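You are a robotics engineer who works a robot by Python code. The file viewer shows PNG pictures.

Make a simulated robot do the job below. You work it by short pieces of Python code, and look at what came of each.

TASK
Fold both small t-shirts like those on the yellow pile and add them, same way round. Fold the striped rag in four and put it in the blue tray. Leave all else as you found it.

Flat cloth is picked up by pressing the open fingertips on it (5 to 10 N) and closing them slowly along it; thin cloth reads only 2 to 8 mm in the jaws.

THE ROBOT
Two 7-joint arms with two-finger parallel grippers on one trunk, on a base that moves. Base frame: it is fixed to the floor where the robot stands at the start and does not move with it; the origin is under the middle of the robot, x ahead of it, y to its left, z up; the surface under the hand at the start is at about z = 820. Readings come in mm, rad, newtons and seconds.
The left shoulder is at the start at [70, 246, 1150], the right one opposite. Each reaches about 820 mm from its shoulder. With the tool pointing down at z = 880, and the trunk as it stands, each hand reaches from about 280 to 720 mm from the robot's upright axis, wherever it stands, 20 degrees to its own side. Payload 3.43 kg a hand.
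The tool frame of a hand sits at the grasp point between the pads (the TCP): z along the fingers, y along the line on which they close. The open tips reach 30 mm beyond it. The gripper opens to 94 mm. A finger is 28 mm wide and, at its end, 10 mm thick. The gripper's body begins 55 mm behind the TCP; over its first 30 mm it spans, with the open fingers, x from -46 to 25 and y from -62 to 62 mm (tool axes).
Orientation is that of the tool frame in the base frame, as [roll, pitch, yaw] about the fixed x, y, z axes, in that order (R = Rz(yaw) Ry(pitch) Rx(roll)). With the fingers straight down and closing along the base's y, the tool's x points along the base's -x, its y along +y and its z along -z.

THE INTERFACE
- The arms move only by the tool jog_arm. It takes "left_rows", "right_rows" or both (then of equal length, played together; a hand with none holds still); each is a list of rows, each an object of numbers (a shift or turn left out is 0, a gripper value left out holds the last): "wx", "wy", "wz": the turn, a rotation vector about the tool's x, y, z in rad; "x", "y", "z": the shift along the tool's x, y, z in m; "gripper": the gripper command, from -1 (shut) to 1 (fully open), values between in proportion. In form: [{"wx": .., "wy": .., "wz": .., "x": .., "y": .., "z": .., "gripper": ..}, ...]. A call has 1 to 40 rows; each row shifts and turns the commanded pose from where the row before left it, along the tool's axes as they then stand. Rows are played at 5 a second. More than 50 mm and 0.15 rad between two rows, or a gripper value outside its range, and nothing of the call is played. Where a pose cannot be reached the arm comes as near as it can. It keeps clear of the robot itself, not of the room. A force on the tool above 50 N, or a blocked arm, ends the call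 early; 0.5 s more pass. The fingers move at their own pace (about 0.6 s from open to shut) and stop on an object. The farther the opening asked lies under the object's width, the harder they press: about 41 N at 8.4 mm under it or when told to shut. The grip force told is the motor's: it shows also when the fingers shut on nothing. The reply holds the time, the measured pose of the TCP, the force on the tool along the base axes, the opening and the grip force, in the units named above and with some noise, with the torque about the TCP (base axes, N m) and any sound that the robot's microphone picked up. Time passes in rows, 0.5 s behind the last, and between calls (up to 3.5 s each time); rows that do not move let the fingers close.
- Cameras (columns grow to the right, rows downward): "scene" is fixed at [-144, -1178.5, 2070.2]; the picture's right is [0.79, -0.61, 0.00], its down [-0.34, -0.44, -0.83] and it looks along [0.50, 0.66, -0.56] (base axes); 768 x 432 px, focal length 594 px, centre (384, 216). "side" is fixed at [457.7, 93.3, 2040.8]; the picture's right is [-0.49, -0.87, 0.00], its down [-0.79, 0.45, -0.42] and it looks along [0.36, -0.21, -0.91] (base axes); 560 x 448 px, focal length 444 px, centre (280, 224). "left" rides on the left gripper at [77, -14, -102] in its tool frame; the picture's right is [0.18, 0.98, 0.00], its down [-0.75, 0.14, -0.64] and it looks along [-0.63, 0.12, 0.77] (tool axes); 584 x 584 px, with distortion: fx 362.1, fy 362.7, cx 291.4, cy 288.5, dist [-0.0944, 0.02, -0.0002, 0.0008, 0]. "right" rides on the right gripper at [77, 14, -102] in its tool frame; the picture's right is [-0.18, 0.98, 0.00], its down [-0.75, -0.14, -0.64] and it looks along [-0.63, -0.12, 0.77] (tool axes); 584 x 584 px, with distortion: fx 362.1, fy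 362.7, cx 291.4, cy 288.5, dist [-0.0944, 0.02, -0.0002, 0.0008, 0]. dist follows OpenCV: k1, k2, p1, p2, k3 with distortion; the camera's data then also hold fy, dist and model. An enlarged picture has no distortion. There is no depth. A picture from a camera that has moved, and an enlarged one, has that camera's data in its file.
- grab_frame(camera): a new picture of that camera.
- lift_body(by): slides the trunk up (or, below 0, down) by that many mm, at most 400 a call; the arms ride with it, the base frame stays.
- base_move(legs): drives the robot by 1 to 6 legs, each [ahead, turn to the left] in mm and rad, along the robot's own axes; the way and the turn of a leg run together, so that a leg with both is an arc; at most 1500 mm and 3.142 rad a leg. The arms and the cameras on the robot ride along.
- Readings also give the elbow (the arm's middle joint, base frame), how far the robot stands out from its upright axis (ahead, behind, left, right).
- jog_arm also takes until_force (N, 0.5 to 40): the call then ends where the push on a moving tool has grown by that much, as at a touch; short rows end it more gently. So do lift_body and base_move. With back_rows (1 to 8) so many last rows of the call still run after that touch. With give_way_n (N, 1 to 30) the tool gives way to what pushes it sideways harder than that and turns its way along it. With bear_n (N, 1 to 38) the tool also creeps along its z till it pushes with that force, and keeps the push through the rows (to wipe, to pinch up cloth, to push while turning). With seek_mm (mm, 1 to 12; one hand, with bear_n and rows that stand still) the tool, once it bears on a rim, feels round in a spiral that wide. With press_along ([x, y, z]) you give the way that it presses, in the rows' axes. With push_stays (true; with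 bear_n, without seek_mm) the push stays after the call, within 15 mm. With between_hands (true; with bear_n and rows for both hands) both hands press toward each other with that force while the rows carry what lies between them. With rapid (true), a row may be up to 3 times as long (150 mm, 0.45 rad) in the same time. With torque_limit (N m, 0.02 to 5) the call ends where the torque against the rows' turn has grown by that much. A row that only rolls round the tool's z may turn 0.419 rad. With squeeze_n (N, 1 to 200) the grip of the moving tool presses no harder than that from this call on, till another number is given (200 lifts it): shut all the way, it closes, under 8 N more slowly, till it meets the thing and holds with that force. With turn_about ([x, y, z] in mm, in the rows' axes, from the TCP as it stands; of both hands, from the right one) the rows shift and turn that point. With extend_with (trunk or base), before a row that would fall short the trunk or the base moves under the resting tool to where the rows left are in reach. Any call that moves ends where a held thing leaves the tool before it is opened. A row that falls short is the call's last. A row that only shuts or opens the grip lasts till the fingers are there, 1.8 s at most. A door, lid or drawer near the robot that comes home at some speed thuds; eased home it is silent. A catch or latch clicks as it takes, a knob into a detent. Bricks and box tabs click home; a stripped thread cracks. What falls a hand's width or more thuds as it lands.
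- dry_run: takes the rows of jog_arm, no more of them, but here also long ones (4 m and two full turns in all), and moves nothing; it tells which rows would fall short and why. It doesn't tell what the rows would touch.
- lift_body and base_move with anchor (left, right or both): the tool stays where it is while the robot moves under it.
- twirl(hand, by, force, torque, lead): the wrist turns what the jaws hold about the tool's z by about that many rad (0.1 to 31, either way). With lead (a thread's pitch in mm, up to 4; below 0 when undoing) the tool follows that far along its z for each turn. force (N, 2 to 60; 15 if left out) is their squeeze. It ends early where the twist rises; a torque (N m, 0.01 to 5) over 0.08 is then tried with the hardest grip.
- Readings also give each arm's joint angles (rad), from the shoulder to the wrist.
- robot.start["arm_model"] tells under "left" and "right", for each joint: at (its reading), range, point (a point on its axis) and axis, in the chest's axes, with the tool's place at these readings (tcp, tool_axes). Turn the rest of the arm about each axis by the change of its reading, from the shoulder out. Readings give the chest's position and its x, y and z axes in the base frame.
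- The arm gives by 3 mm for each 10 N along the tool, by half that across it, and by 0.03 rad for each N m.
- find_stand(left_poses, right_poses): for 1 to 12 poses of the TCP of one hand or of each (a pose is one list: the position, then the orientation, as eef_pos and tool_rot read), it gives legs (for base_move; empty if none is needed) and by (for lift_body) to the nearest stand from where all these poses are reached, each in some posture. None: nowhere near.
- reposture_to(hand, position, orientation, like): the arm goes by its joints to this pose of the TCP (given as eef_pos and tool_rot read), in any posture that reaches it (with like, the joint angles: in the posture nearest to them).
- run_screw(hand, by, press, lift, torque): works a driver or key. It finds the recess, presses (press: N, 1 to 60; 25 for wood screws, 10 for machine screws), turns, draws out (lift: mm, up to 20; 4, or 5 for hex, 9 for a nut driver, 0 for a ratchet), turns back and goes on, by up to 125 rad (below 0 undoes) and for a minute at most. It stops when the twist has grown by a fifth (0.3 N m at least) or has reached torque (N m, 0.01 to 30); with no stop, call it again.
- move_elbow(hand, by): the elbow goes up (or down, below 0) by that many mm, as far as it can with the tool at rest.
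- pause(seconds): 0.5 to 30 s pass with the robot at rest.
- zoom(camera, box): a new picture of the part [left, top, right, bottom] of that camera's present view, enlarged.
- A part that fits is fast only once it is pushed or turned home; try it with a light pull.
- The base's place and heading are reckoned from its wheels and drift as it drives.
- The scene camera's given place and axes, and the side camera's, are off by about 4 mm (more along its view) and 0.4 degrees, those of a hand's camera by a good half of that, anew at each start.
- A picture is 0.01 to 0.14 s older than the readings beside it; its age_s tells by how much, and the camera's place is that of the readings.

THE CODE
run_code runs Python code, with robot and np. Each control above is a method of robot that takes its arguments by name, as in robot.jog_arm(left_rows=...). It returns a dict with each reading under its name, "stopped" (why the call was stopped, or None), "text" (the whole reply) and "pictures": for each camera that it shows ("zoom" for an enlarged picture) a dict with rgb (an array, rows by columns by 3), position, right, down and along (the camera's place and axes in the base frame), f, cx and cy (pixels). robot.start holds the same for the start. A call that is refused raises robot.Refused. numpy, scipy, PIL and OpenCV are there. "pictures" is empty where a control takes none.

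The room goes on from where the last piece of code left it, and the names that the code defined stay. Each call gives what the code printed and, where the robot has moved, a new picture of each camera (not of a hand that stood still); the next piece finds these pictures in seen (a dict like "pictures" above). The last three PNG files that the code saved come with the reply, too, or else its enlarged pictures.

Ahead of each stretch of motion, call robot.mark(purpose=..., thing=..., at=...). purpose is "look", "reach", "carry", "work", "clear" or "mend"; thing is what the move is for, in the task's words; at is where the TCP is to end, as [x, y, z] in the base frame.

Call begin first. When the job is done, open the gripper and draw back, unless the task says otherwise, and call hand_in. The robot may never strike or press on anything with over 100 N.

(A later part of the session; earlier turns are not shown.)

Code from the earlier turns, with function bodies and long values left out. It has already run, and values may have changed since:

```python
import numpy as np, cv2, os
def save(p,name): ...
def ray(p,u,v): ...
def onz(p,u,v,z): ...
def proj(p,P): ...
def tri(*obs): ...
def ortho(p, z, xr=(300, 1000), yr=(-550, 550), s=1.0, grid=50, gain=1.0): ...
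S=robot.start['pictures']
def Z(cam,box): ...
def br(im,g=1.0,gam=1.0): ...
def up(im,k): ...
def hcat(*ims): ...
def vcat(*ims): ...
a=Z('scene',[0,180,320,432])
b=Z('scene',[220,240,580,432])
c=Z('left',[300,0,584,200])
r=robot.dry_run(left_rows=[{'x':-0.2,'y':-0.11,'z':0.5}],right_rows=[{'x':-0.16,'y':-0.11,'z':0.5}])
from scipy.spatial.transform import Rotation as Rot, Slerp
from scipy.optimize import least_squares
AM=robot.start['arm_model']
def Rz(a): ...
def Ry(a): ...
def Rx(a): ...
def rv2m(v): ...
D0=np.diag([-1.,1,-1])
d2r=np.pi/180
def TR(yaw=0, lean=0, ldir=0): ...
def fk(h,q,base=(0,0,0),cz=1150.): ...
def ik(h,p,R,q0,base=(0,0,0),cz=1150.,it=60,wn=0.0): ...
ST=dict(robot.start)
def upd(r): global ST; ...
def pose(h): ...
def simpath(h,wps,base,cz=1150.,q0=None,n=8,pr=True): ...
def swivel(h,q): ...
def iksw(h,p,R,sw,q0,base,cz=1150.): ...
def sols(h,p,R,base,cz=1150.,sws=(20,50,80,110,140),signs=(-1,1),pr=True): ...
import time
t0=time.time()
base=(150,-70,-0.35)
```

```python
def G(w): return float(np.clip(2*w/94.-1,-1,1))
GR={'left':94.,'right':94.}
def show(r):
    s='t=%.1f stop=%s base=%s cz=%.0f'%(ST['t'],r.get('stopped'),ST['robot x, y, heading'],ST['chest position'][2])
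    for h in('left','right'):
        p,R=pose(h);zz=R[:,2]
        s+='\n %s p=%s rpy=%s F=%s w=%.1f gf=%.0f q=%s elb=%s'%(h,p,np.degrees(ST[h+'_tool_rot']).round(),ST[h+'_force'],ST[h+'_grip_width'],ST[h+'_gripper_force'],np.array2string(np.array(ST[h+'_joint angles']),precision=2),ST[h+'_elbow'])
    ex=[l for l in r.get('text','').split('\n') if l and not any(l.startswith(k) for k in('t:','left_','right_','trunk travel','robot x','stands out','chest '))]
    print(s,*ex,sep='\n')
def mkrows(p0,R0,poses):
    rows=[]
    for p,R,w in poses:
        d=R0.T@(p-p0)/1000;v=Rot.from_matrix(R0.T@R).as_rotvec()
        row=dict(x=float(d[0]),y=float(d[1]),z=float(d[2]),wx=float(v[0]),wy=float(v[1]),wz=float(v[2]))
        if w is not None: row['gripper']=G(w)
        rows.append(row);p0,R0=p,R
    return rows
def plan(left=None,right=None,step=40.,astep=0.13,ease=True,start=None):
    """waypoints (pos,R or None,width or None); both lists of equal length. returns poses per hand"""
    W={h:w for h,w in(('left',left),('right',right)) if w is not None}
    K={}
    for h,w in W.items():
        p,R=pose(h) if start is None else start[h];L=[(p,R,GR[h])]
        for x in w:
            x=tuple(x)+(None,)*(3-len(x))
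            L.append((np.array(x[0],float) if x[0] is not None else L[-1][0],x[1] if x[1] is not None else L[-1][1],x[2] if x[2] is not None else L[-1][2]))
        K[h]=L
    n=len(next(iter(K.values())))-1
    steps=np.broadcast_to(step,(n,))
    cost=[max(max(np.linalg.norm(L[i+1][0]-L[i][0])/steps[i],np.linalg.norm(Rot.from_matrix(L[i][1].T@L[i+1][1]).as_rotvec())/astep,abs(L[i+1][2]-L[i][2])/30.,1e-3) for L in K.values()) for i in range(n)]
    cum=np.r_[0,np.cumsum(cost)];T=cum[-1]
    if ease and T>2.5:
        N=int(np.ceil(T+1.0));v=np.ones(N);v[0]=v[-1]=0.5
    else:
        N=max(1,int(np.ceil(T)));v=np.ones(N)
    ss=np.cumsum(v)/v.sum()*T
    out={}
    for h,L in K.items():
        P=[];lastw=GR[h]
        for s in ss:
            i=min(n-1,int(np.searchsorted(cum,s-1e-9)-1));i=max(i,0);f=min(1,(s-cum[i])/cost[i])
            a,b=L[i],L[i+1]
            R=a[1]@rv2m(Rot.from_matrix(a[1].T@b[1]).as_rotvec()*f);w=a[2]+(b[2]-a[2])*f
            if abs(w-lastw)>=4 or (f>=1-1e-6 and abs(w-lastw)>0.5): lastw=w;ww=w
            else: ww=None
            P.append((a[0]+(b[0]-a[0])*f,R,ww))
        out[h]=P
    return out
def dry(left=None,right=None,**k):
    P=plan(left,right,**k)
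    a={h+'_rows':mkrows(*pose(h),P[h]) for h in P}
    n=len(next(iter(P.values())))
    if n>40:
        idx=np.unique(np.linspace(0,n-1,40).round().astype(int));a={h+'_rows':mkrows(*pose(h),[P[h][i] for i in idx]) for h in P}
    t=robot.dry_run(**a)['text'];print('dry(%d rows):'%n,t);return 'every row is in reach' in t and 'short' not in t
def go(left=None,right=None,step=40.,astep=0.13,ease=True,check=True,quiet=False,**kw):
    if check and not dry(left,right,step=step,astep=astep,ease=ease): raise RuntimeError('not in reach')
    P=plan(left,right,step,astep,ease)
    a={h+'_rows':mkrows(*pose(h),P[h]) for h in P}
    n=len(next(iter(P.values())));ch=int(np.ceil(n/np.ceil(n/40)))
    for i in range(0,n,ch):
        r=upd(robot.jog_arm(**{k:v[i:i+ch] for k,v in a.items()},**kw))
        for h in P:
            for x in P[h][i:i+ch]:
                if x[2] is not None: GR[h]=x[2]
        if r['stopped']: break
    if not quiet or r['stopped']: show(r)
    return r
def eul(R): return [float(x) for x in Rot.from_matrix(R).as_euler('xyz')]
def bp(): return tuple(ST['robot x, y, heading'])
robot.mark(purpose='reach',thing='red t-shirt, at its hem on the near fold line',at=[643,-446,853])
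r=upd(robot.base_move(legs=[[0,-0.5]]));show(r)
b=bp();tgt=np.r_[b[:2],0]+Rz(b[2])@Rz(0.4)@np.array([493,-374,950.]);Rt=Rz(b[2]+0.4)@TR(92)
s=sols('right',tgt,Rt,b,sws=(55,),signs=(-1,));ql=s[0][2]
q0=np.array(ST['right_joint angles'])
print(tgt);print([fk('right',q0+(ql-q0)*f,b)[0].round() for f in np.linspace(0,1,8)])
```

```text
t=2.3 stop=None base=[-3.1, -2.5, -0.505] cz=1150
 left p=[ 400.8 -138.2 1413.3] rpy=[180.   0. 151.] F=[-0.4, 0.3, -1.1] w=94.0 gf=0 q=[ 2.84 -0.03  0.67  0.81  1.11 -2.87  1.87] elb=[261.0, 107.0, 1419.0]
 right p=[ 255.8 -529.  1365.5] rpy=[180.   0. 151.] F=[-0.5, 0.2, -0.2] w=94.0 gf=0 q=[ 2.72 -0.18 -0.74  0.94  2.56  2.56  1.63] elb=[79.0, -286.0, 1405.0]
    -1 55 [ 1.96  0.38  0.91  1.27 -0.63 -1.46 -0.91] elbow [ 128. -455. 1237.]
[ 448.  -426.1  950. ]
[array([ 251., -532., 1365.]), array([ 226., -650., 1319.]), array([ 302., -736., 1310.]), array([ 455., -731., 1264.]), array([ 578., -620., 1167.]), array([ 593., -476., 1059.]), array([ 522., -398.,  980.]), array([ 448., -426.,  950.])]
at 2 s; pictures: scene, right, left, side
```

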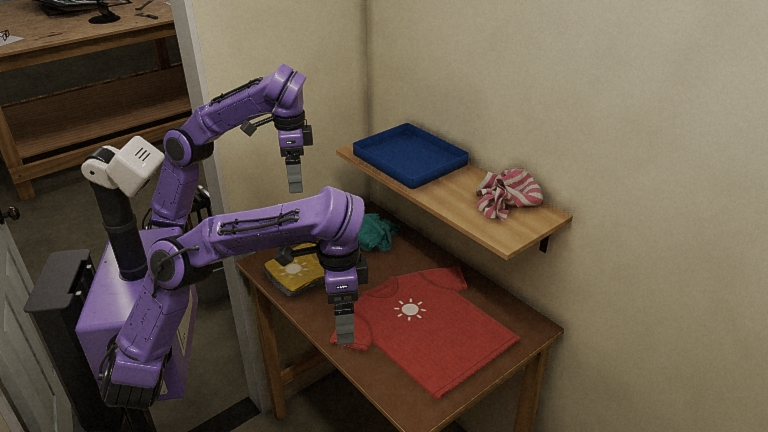

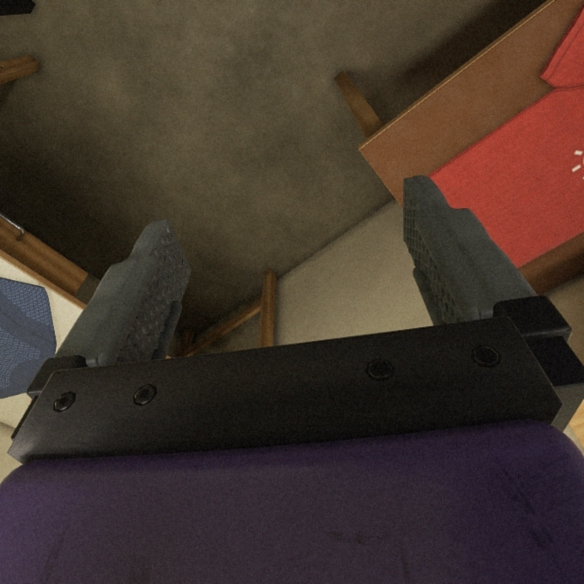

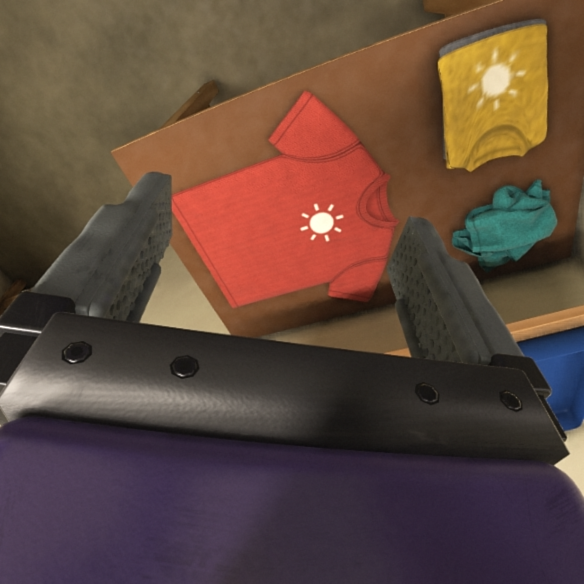

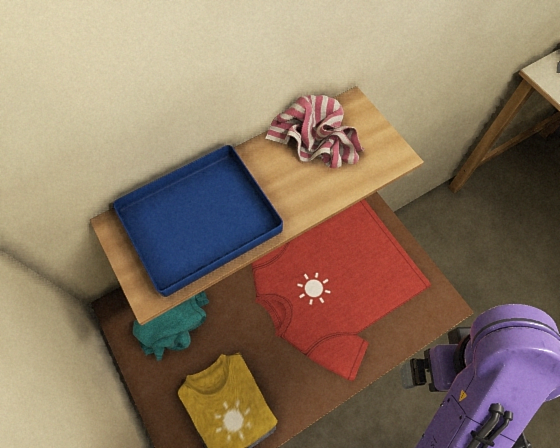

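```python
print('other table',onz(seen['right'],85,305,750),onz(seen['right'],0,215,750))
try:
    r=upd(robot.reposture_to(hand='right',position=[float(x) for x in tgt],orientation=eul(Rt),like=[float(x) for x in ql]));show(r)
except robot.Refused as e:
    print('refused',e)
```

```text
other table [  339.7 -1342.    750. ] [   53. -1245.   750.]
t=8.4 stop=None base=[-3.1, -2.5, -0.505] cz=1150
 left p=[ 401.2 -137.7 1413.3] rpy=[180.   0. 151.] F=[0.1, 1.3, 0.3] w=94.0 gf=0 q=[ 2.84 -0.03  0.67  0.81  1.12 -2.87  1.88] elb=[261.0, 106.0, 1419.0]
 right p=[ 448.2 -426.7  949.9] rpy=[-180.    0.  -94.] F=[-0.4, 0.1, 0.1] w=94.0 gf=0 q=[ 1.99  0.38  0.85  1.29 -0.6  -1.42 -0.94] elb=[130.0, -451.0, 1246.1]
at 8 s; pictures: scene, right, side
```

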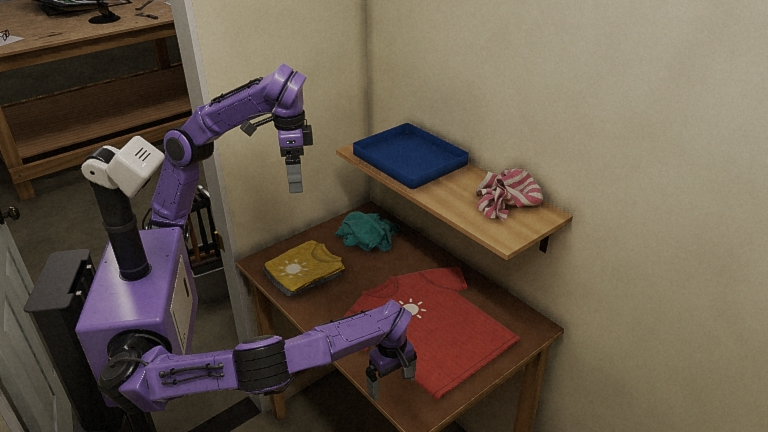

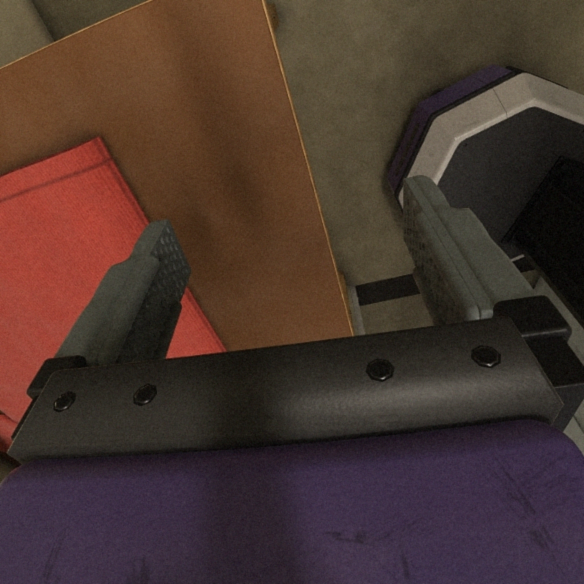

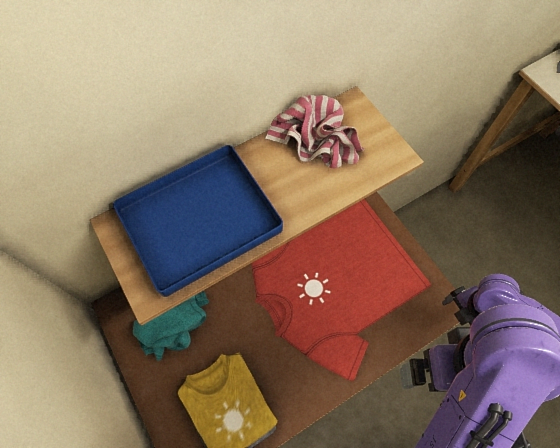

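```python
print([np.linalg.norm(onz(seen['right'],u,v,z)[:2]-bp()[:2]).round() for z in(80,150) for u,v in[(500,66),(417,102),(387,180)]])
r=upd(robot.base_move(legs=[[185,0.1]]));show(r)
robot.mark(purpose='reach',thing='red t-shirt, at shoulder and hem on the near fold line',at=[630,-53,853])
r=go(left=[((630,-53,925),TR(-88),46)],right=[((643,-446,925),TR(92),46)],step=46,astep=0.14)
```

```text
[np.float64(263.0), np.float64(285.0), np.float64(275.0), np.float64(279.0), np.float64(312.0), np.float64(292.0)]
t=10.4 stop=None base=[171.0, -83.1, -0.399] cz=1150
 left p=[ 582.4 -178.6 1412.2] rpy=[180.   0. 157.] F=[0.5, 0.9, -0.5] w=94.0 gf=0 q=[ 2.84 -0.03  0.67  0.81  1.12 -2.87  1.88] elb=[416.0, 51.0, 1419.0]
 right p=[ 657.1 -460.6  948.5] rpy=[-180.    0.  -88.] F=[0.1, -0.3, 0.3] w=94.0 gf=0 q=[ 1.99  0.38  0.85  1.29 -0.6  -1.42 -0.94] elb=[341.0, -517.0, 1246.1]
dry(12 rows): every row is in reach
t=13.6 stop=None base=[170.9, -83.1, -0.401] cz=1150
 left p=[628.  -51.9 925.7] rpy=[180.   0.  92.] F=[0.2, 0.5, -0.4] w=45.2 gf=0 q=[ 2.02  1.    0.99  2.17 -1.05 -1.51  0.39] elb=[571.0, 266.0, 1211.0]
 right p=[ 642.4 -445.2  926.2] rpy=[-180.   -0.  -88.] F=[-0.5, -0.2, -0.1] w=45.0 gf=0 q=[ 1.99  0.39  0.83  1.38 -0.66 -1.34 -0.91] elb=[340.0, -519.0, 1244.0]
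left joints allow a turn about the tool's z of: [3.491, -4.189]
right joints allow a turn about the tool's z of: [4.712, -2.269]
at 14 s; pictures: scene, right, left, side
```

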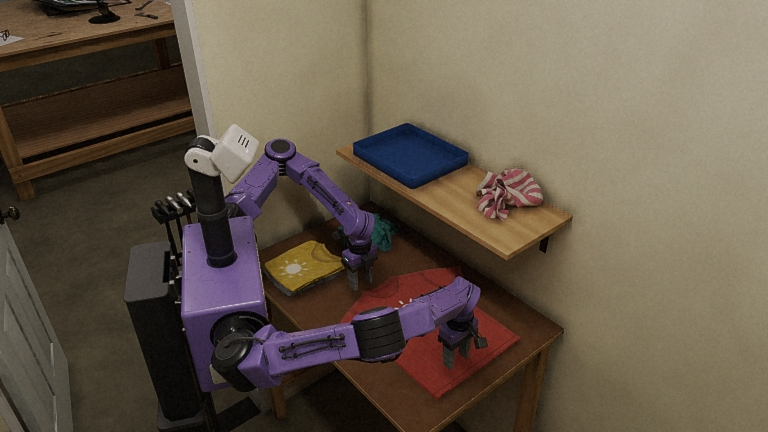

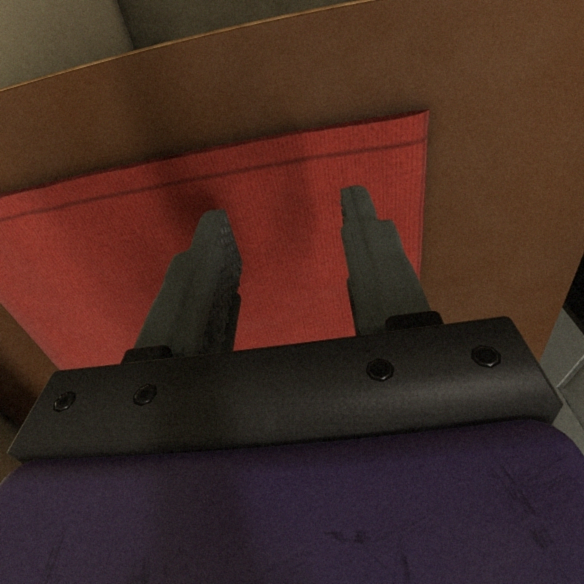

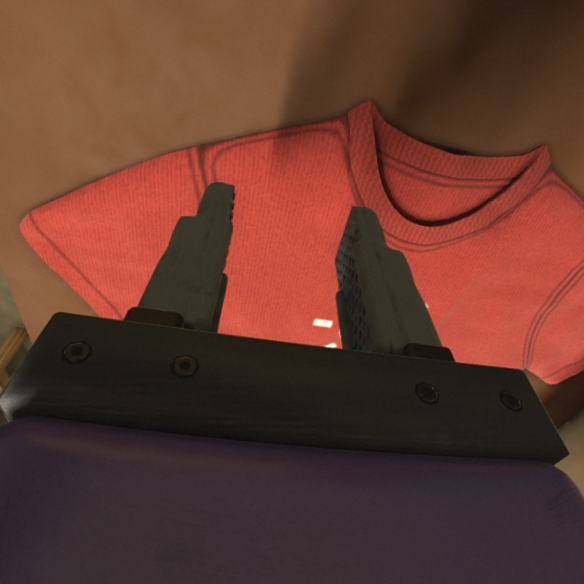

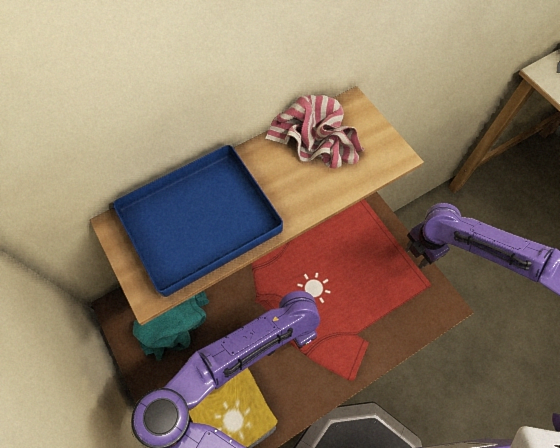

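```python
ZT=820.
def foot(im,p,R,w,xr,yr,s,col=(0,255,0)):
    # draw finger tip footprints
    for sg in(-1,1):
        c=p+R[:,2]*30+R[:,1]*sg*(w/2+5)
        q=[c+R[:,0]*a*14+R[:,1]*b*5 for a,b in[(-1,-1),(1,-1),(1,1),(-1,1)]]
        cv2.polylines(im,[np.array([[(yr[1]-x[1])*s,(xr[1]-x[0])*s] for x in q]).round().astype(np.int32)],True,col,1,cv2.LINE_AA)
    return im
def handview(h,z=823,half=130,s=2.4,c=None,gain=1.3,pic=None,grid=20):
    p,R=pose(h);c=p if c is None else c
    xr=(round(c[0]-half),round(c[0]+half));yr=(round(c[1]-half),round(c[1]+half))
    return foot(ortho(seen[h] if pic is None else pic,z,xr,yr,s,grid,gain),p,R,ST[h+'_grip_width'],xr,yr,s)
save(hcat(handview('left'),handview('right',gain=1.8)),'a1.png')
print('collar tips',onz(seen['left'],369,99,824),onz(seen['left'],547,145,824),'sleeve',onz(seen['left'],20,222,824))
print('hem corner',onz(seen['right'],428,111,823),onz(seen['right'],0,196,823),'table edge',onz(seen['right'],0,88,820),onz(seen['right'],370,0,820))
```

```text
collar tips [659.8  -7.6 824. ] [769.3  -4.4 824. ] sleeve [ 458.1 -126.2  824. ]
hem corner [ 564.4 -465.9  823. ] [ 829.3 -457.6  823. ] table edge [ 791.6 -514.5  820. ] [ 593.7 -519.4  820. ]
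at 14 s; pictures: a1.png
```

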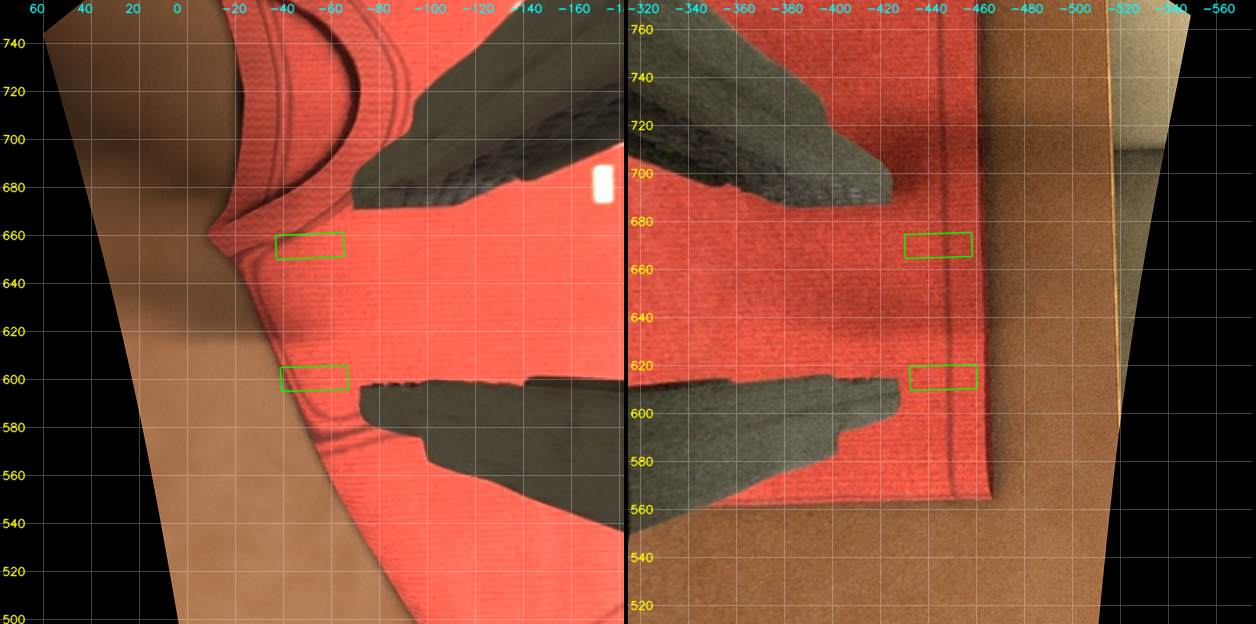

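```python
def bear(hands,n=6,f=8):
    r=upd(robot.jog_arm(**{h+'_rows':[{'z':0.0} for _ in range(n)] for h in hands},bear_n=f));return r
def pinch(hands,f=8,dw=5.,pre=5,shift=None):
    a={}
    n=int(np.ceil((max(GR[h] for h in hands)-14)/dw))
    for h in hands:
        rows=[{'z':0.0} for _ in range(pre)]
        ws=list(np.linspace(GR[h],14,n+1)[1:])+[0]
        last=GR[h]
        for w in ws:
            row={'gripper':G(w)}
            if shift and h in shift: row['y']=shift[h]*(last-max(w,4))/2000.
            rows.append(row);last=w
        rows+=[{'z':0.0}]
        a[h+'_rows']=rows;GR[h]=0.
    r=upd(robot.jog_arm(**a,bear_n=f));show(r);return r
r=go(left=[((628,-51,860),TR(-88))],right=[((643,-447,860),TR(92))],step=25,quiet=True)
r=bear(['left','right'],7);show(r)
```

```text
dry(4 rows): every row is in reach
t=16.3 stop=None base=[171.0, -83.1, -0.401] cz=1150
 left p=[627.8 -51.1 852.4] rpy=[180.   0.  92.] F=[0.5, 0.5, 7.5] w=45.2 gf=0 q=[ 1.87  0.94  0.91  2.11 -1.26 -1.32  0.37] elb=[585.0, 248.0, 1188.0]
 right p=[ 642.6 -446.6  852.1] rpy=[-180.    0.  -88.] F=[1.0, -2.1, 9.0] w=45.0 gf=0 q=[ 1.85  0.34  0.78  1.32 -0.75 -1.18 -0.96] elb=[358.0, -514.0, 1207.0]
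left joints allow a turn about the tool's z of: [3.316, -4.363]
right joints allow a turn about the tool's z of: [4.712, -2.269]
at 16 s; pictures: scene, right, left, side
```

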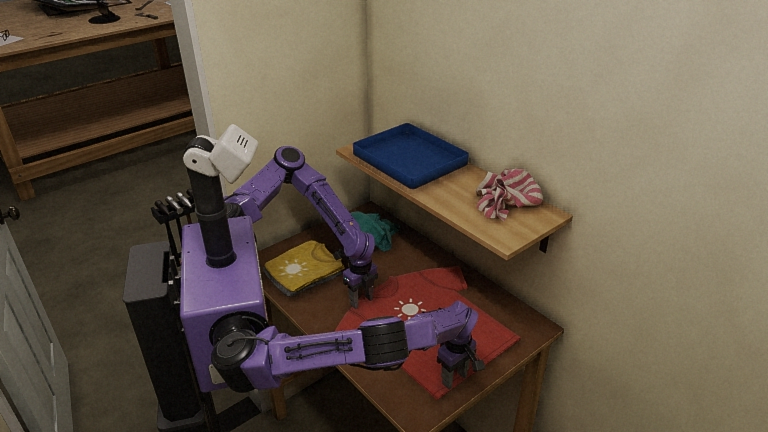

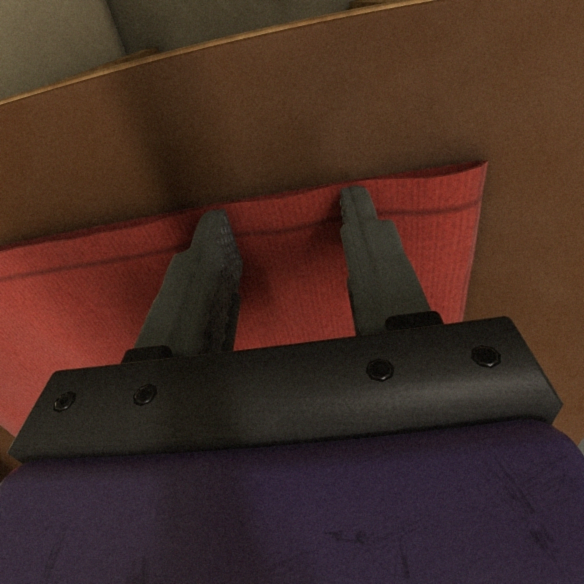

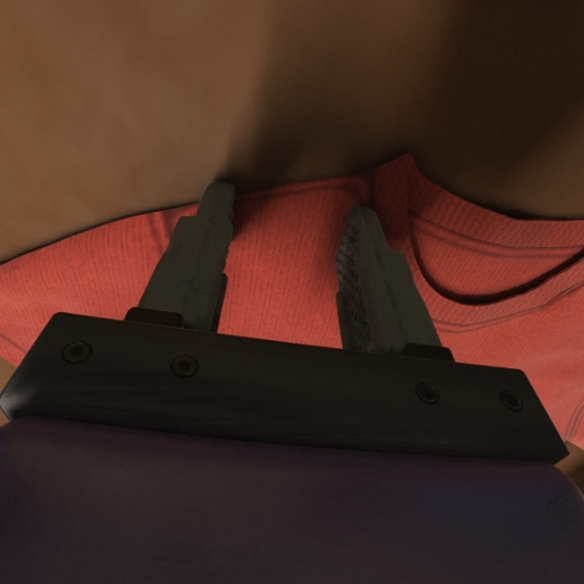

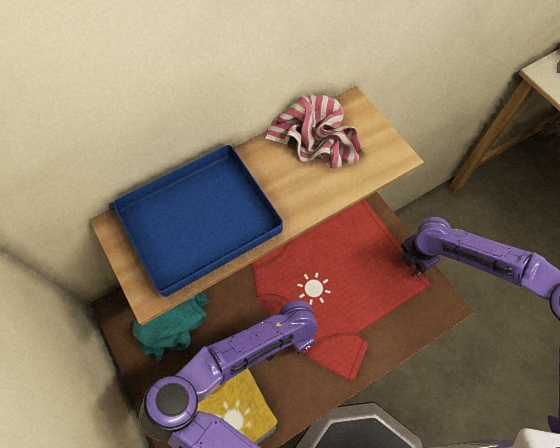

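```python
r=pinch(['left','right'],pre=1)
a=Z('left',[190,110,400,320]);b=Z('right',[190,110,400,320])
save(hcat(br(a,1.6,.8),br(b,1.8,.8)),'a1.png')
```

```text
t=24.7 stop=None base=[170.9, -83.1, -0.401] cz=1150
 left p=[627.4 -51.5 852.4] rpy=[180.   0.  92.] F=[0.4, -0.9, 7.8] w=4.8 gf=7 q=[ 1.87  0.94  0.91  2.11 -1.27 -1.32  0.36] elb=[585.0, 248.0, 1189.0]
 right p=[ 642.1 -445.9  852.2] rpy=[-179.    0.  -88.] F=[0.9, 0.8, 8.8] w=4.8 gf=6 q=[ 1.85  0.34  0.78  1.32 -0.75 -1.17 -0.96] elb=[358.0, -513.0, 1208.0]
left joints allow a turn about the tool's z of: [3.316, -4.363]
right joints allow a turn about the tool's z of: [4.712, -2.269]
at 25 s; pictures: scene, right, left, side, a1.png
```

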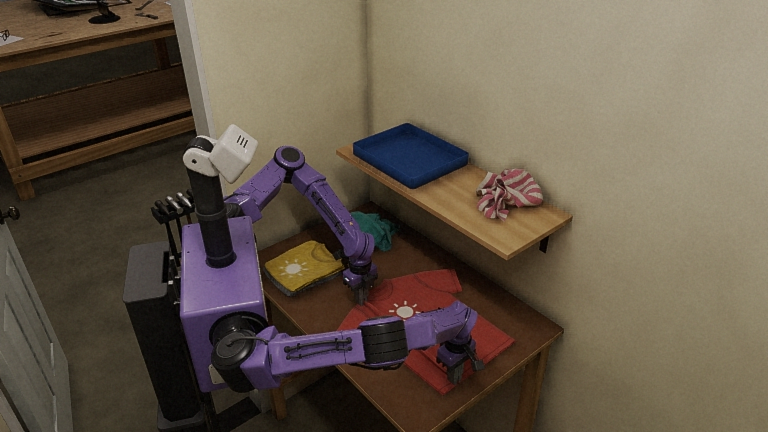

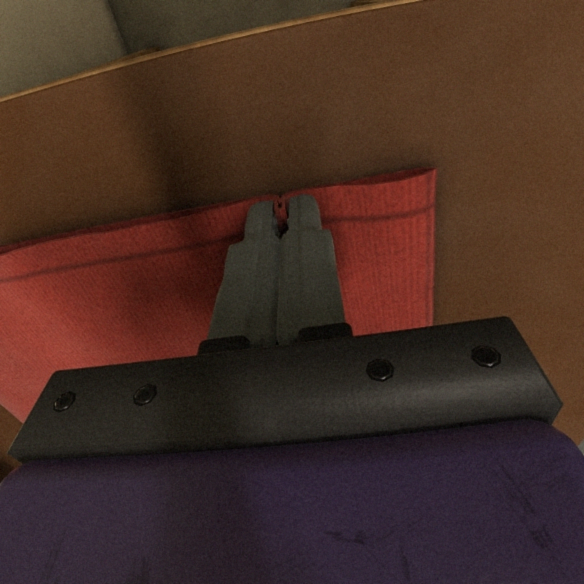

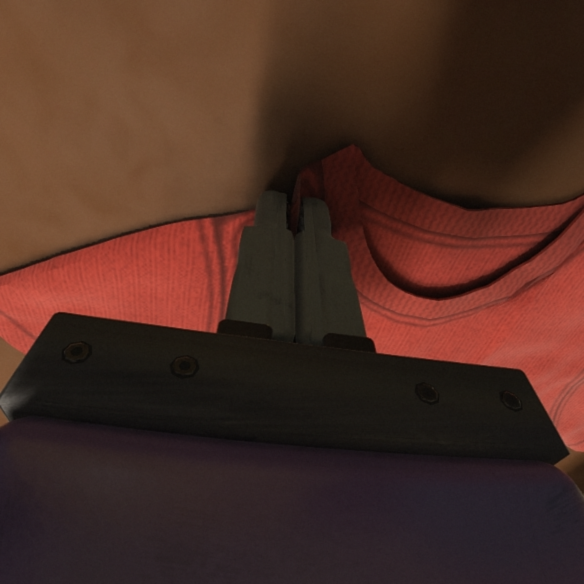

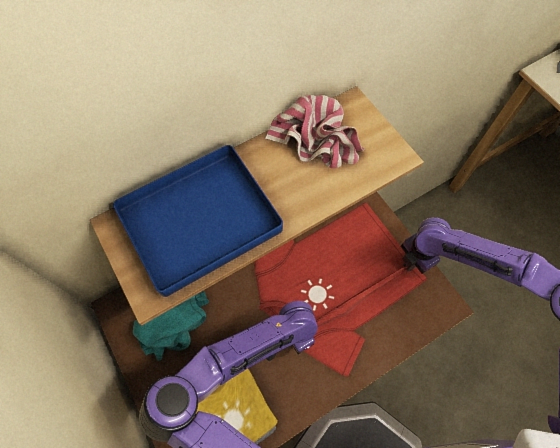

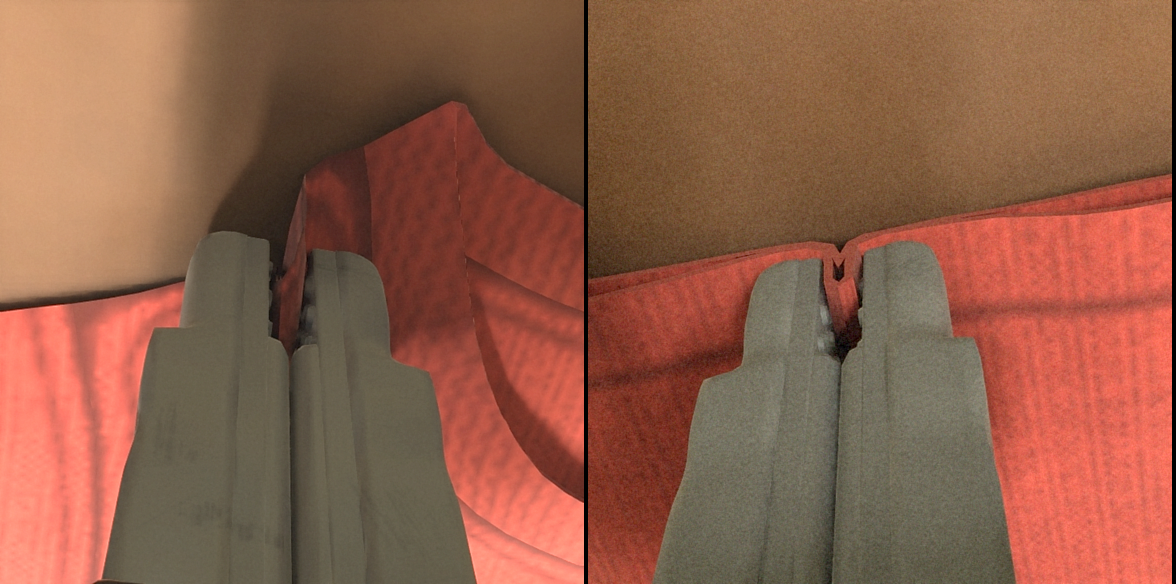

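```python
robot.mark(purpose='work',thing='red t-shirt: lift by the fold line to turn it face down with one side folded in',at=[405,-45,1240])
def LR(x,h,dy=0,lean=0,sep=0):
    return ((x,-51+dy+sep/2,852+h),TR(-88,lean,182)),((x+14.5,-446+dy-sep/2,852+h),TR(92,lean,182))
w=[LR(620,60,0,0,2),LR(520,270,0,8,4),LR(402,390,0,15,4)]
r=go(left=[x[0] for x in w],right=[x[1] for x in w],step=30)
```

```text
dry(17 rows): every row is in reach
t=28.7 stop=None base=[170.9, -83.1, -0.401] cz=1150
 left p=[ 405.   -51.2 1239.7] rpy=[-165.   -0.   92.] F=[-0.5, -0.4, -1.2] w=4.6 gf=6 q=[ 2.67  0.89  1.45  2.17  0.42 -2.12  1.  ] elb=[497.0, 270.0, 1332.0]
 right p=[ 420.4 -448.5 1239.4] rpy=[165.   0. -88.] F=[0.6, 0.5, -0.4] w=4.6 gf=6 q=[ 2.93  0.64  0.66  1.75  0.34 -2.4  -0.45] elb=[142.0, -509.0, 1384.0]
left joints allow a turn about the tool's z of: [5.236, -2.094]
right joints allow a turn about the tool's z of: [3.491, -3.142]
at 29 s; pictures: scene, right, left, side
```

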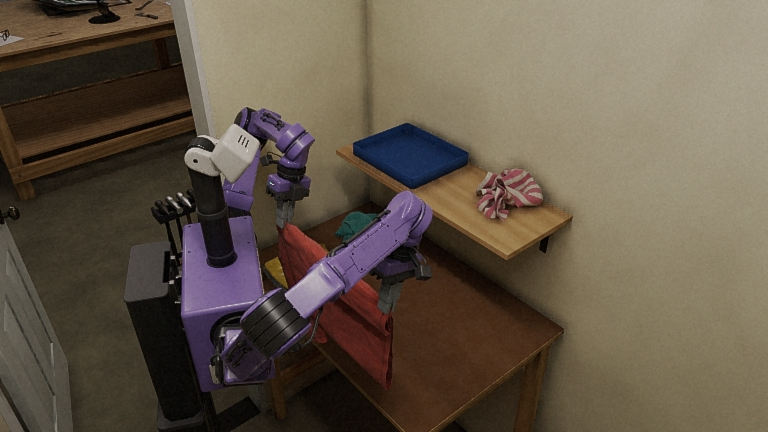

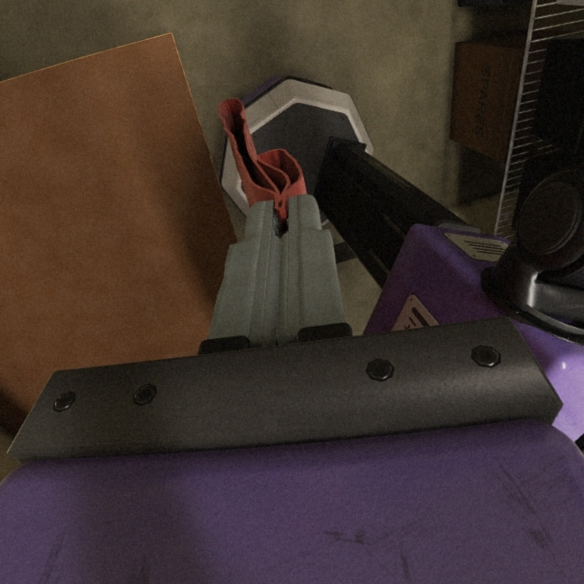

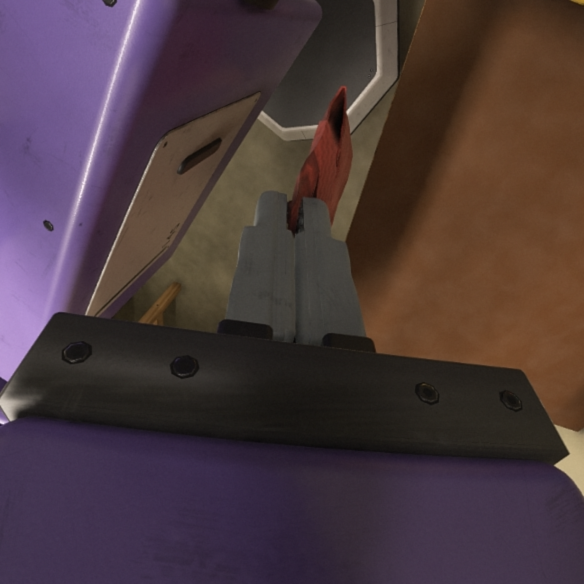

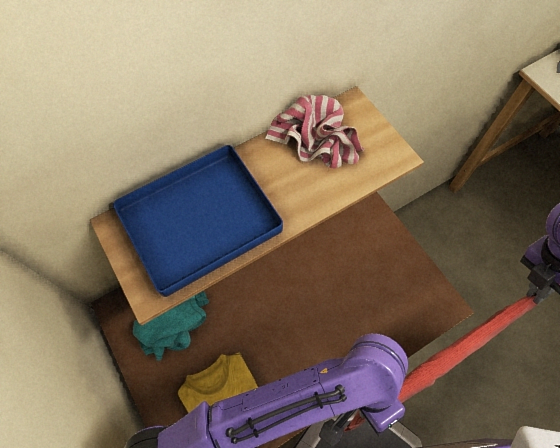

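```python
a=Z('scene',[490,205,600,270]);b=Z('scene',[230,200,470,400])
save(hcat(br(a,1.3,.7),br(b,1.5,.7)),'a1.png')
o,d=ray(seen['scene'],543,252);print('bracket foot',o+d*(1030-o[0])/d[0])
w=[LR(412,240,40,24,4),LR(560,130,45,18,4),LR(680,45,45,8,4),LR(762,8,45,0,4)]
dry(left=[x[0] for x in w],right=[x[1] for x in w],step=26)
simpath('left',[x[0] for x in w],bp());simpath('right',[x[1] for x in w],bp());
```

```text
bracket foot [1030.  -393.8 1039. ]
dry(24 rows): left hand would fall short: row 6, 7 (row 6: joint 4 at its end (1 is at the shoulder); short by 16.0 mm and 0.017 rad; another posture of the arm reaches the last pose; with extend_with the robot looks for a place from which the rows are in reach)
right hand would fall short: row 23, 24 (row 23: the arm is stretched; short by 25.0 mm and 0.035 rad; no clear posture reaches the last pose from here; it does with the base 100.0 mm ahead and 0.0 to the left; it does with the tool turned by [0.017, -0.524, 0.0] rad about the base axes; with extend_with the robot looks for a place from which the rows are in reach)
left [ 412.   -9. 1092.] q [ 2.13  1.24  1.55  2.51  0.   -1.95  0.88] err 24/0.05 worst 24 elbow [ 530.  319. 1214.] wrist [ 510.  -10. 1276.]
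left [560.  -4. 982.] q [ 1.6   1.29  1.58  2.3  -0.56 -2.    0.55] err 0/0.00 worst 18 elbow [ 536.  323. 1154.] wrist [ 619.   -2. 1163.]
left [680.  -4. 897.] q [ 1.42  1.16  1.55  1.96 -0.99 -1.81  0.22] err 0/0.00 worst 0 elbow [ 559.  296. 1128.] wrist [ 706.   -3. 1085.]
left [762.  -4. 860.] q [ 1.35  1.05  1.57  1.7  -1.2  -1.67  0.03] err 0/0.00 worst 0 elbow [ 576.  269. 1113.] wrist [ 762.   -4. 1050.]
right [ 426.5 -408.  1092. ] q [ 2.62  0.64  0.73  2.   -0.01 -2.   -0.48] err 0/0.00 worst 0 elbow [ 207. -537. 1351.] wrist [ 504. -405. 1266.]
right [ 574.5 -403.   982. ] q [ 2.13  0.35  0.84  1.5  -0.3  -1.75 -0.68] err 0/0.00 worst 0 elbow [ 337. -506. 1280.] wrist [ 633. -401. 1163.]
right [ 694.5 -403.   897. ] q [ 1.76  0.08  0.89  0.89 -0.46 -1.61 -0.91] err 0/0.00 worst 0 elbow [ 405. -450. 1187.] wrist [ 721. -402. 1085.]
right [ 776.5 -403.   860. ] q [ 1.43 -0.18  1.36  0.21 -0.93 -1.63 -1.12] err 16/0.03 worst 16 elbow [ 425. -370. 1105.] wrist [ 755. -401. 1052.]
at 31 s; pictures: scene, side, a1.png
```

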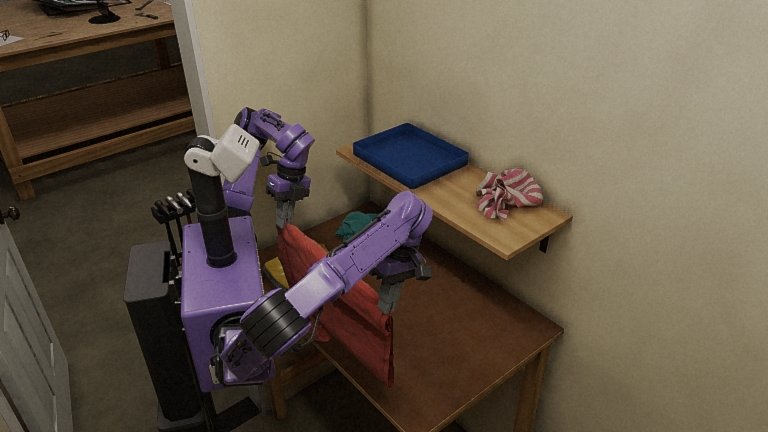

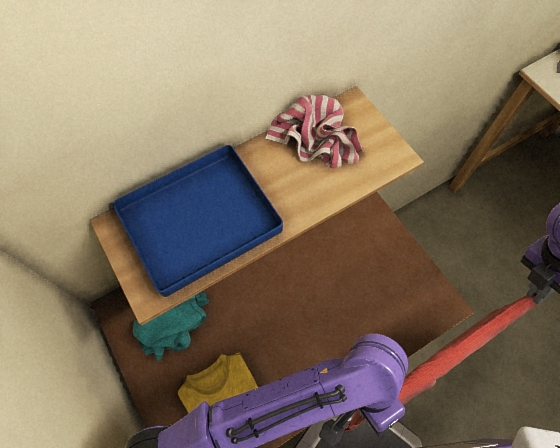

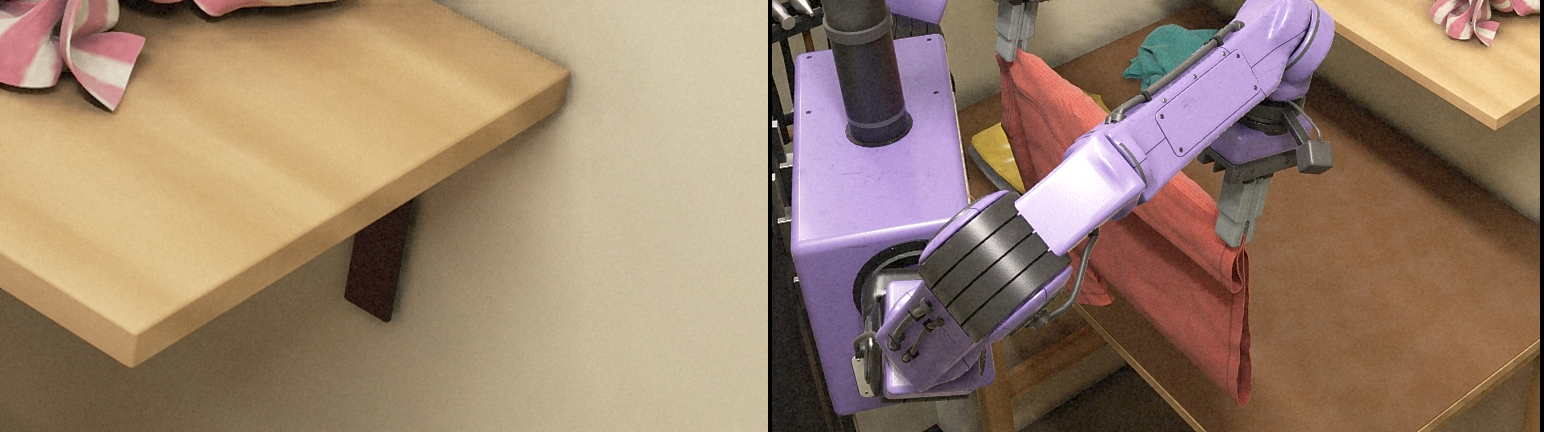

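```python
robot.mark(purpose='work',thing='red t-shirt: lay face down with the first side folded in',at=[742,-4,860])
w=[LR(400,280,18,25,4),LR(448,205,35,27,4),LR(560,125,45,18,4),LR(670,45,45,6,4),LR(742,9,45,-4,4)]
r=go(left=[x[0] for x in w],right=[x[1] for x in w],step=26)
```

```text
dry(23 rows): every row is in reach
t=36.0 stop=None base=[170.9, -83.1, -0.401] cz=1149
 left p=[740.9  -4.7 860.2] rpy=[176.   0.  92.] F=[-0.5, -0.1, 0.1] w=4.6 gf=6 q=[ 1.77  1.03  1.05  1.82 -1.23 -1.4   0.04] elb=[575.0, 269.0, 1168.0]
 right p=[ 753.9 -402.4  860.2] rpy=[-176.   -0.  -88.] F=[-1.0, 0.8, 1.1] w=4.8 gf=7 q=[ 1.57 -0.07  0.94  0.51 -0.59 -1.44 -1.1 ] elb=[416.0, -407.0, 1131.0]
left joints allow a turn about the tool's z of: [2.967, -4.712]
right joints allow a turn about the tool's z of: [4.189, -1.92]
at 36 s; pictures: scene, right, left, side
```

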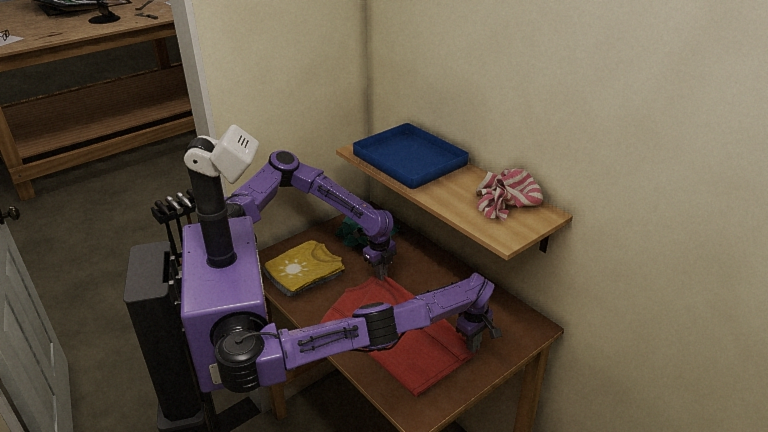

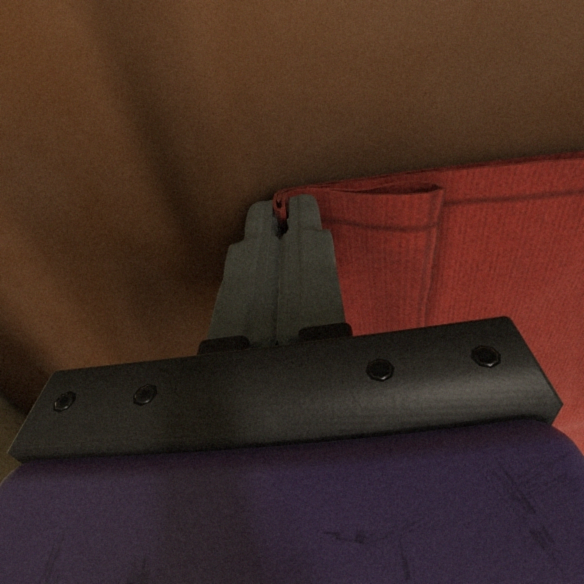

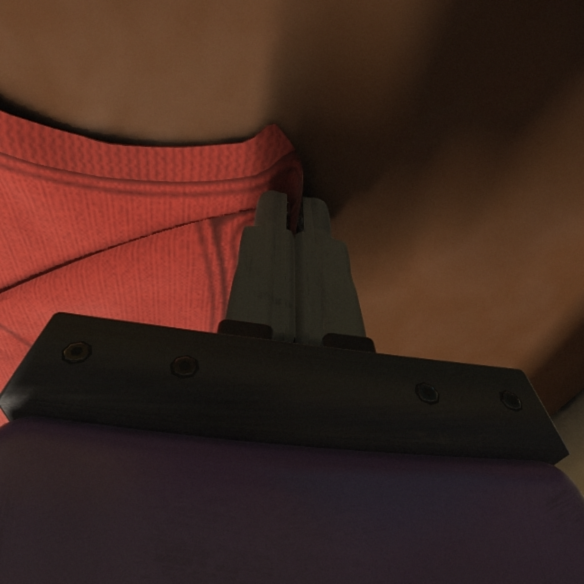

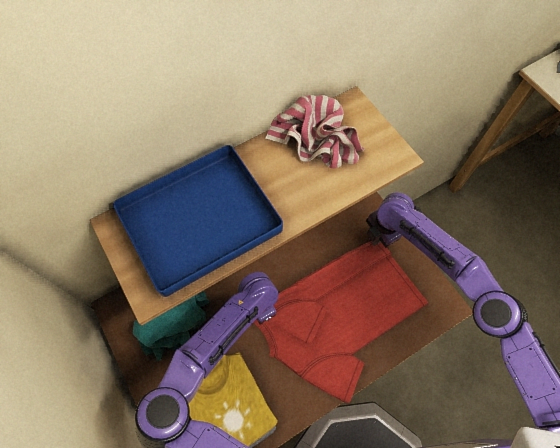

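```python
zs=Z('side',[240,220,460,410])
save(ortho(zs,824,(380,820),(-480,100),2.0,20,1.3),'a1.png')
print('table corner by side cam',onz(seen['side'],473,314,820))
```

```text
table corner by side cam [ 442.5 -511.7  820. ]
at 36 s; pictures: a1.png
```

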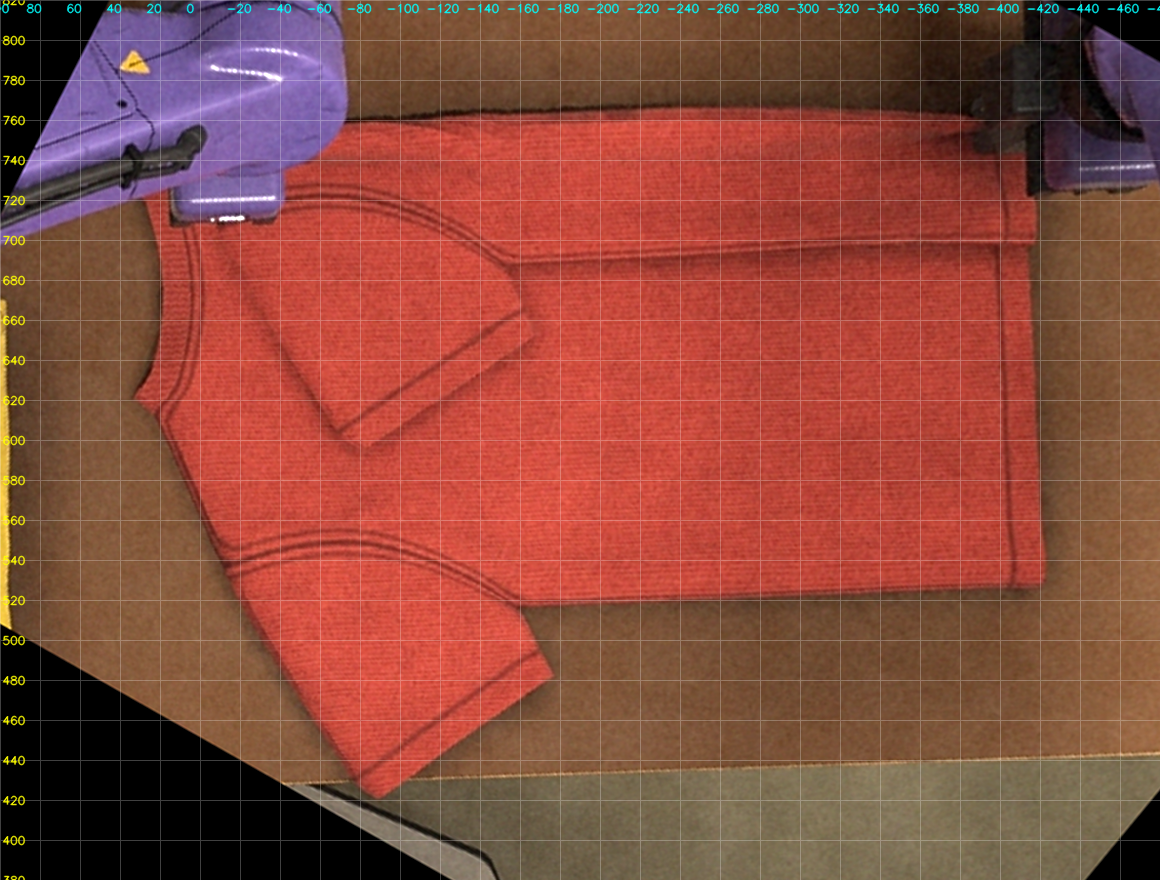

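```python
robot.mark(purpose='clear',thing='red t-shirt, far fold',at=[750,-4,895])
r=go(left=[((752,-4,864),None,30),((750,-4,892),TR(-88),30)],right=[((762,-403,864),TR(92,-6,182),30),((756,-403,892),TR(92,-6,182),30)],step=15,ease=False,quiet=True)
robot.mark(purpose='reach',thing='red t-shirt, near sleeve and near hem corner',at=[462,-92,852])
r=go(left=[((660,-30,905),),((464,-92,895),TR(-88))],right=[((690,-404,905),),((551,-408,895),TR(92))],step=45)
save(hcat(handview('left'),handview('right',gain=1.8)),'a1.png')
zs=Z('side',[240,220,460,410]);save(ortho(zs,824,(380,820),(-480,100),2.0,20,1.3),'a2.png')
```

```text
dry(3 rows): every row is in reach
dry(8 rows): every row is in reach
t=39.2 stop=None base=[170.9, -83.1, -0.401] cz=1150
 left p=[464.2 -92.7 895.5] rpy=[-180.    0.   92.] F=[0.2, 0.3, -0.5] w=28.7 gf=0 q=[ 1.86  0.73  1.08  2.49 -1.26 -1.44  1.  ] elb=[604.0, 189.0, 1203.0]
 right p=[ 550.5 -408.1  894.3] rpy=[180.   0. -88.] F=[0.3, -0.1, 0.0] w=28.7 gf=0 q=[ 2.11  0.52  0.73  1.84 -0.88 -1.13 -0.71] elb=[302.0, -544.0, 1265.0]
left joints allow a turn about the tool's z of: [4.189, -2.094]
right joints allow a turn about the tool's z of: [4.363, -2.443]
at 39 s; pictures: scene, right, left, side, a1.png, a2.png
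```

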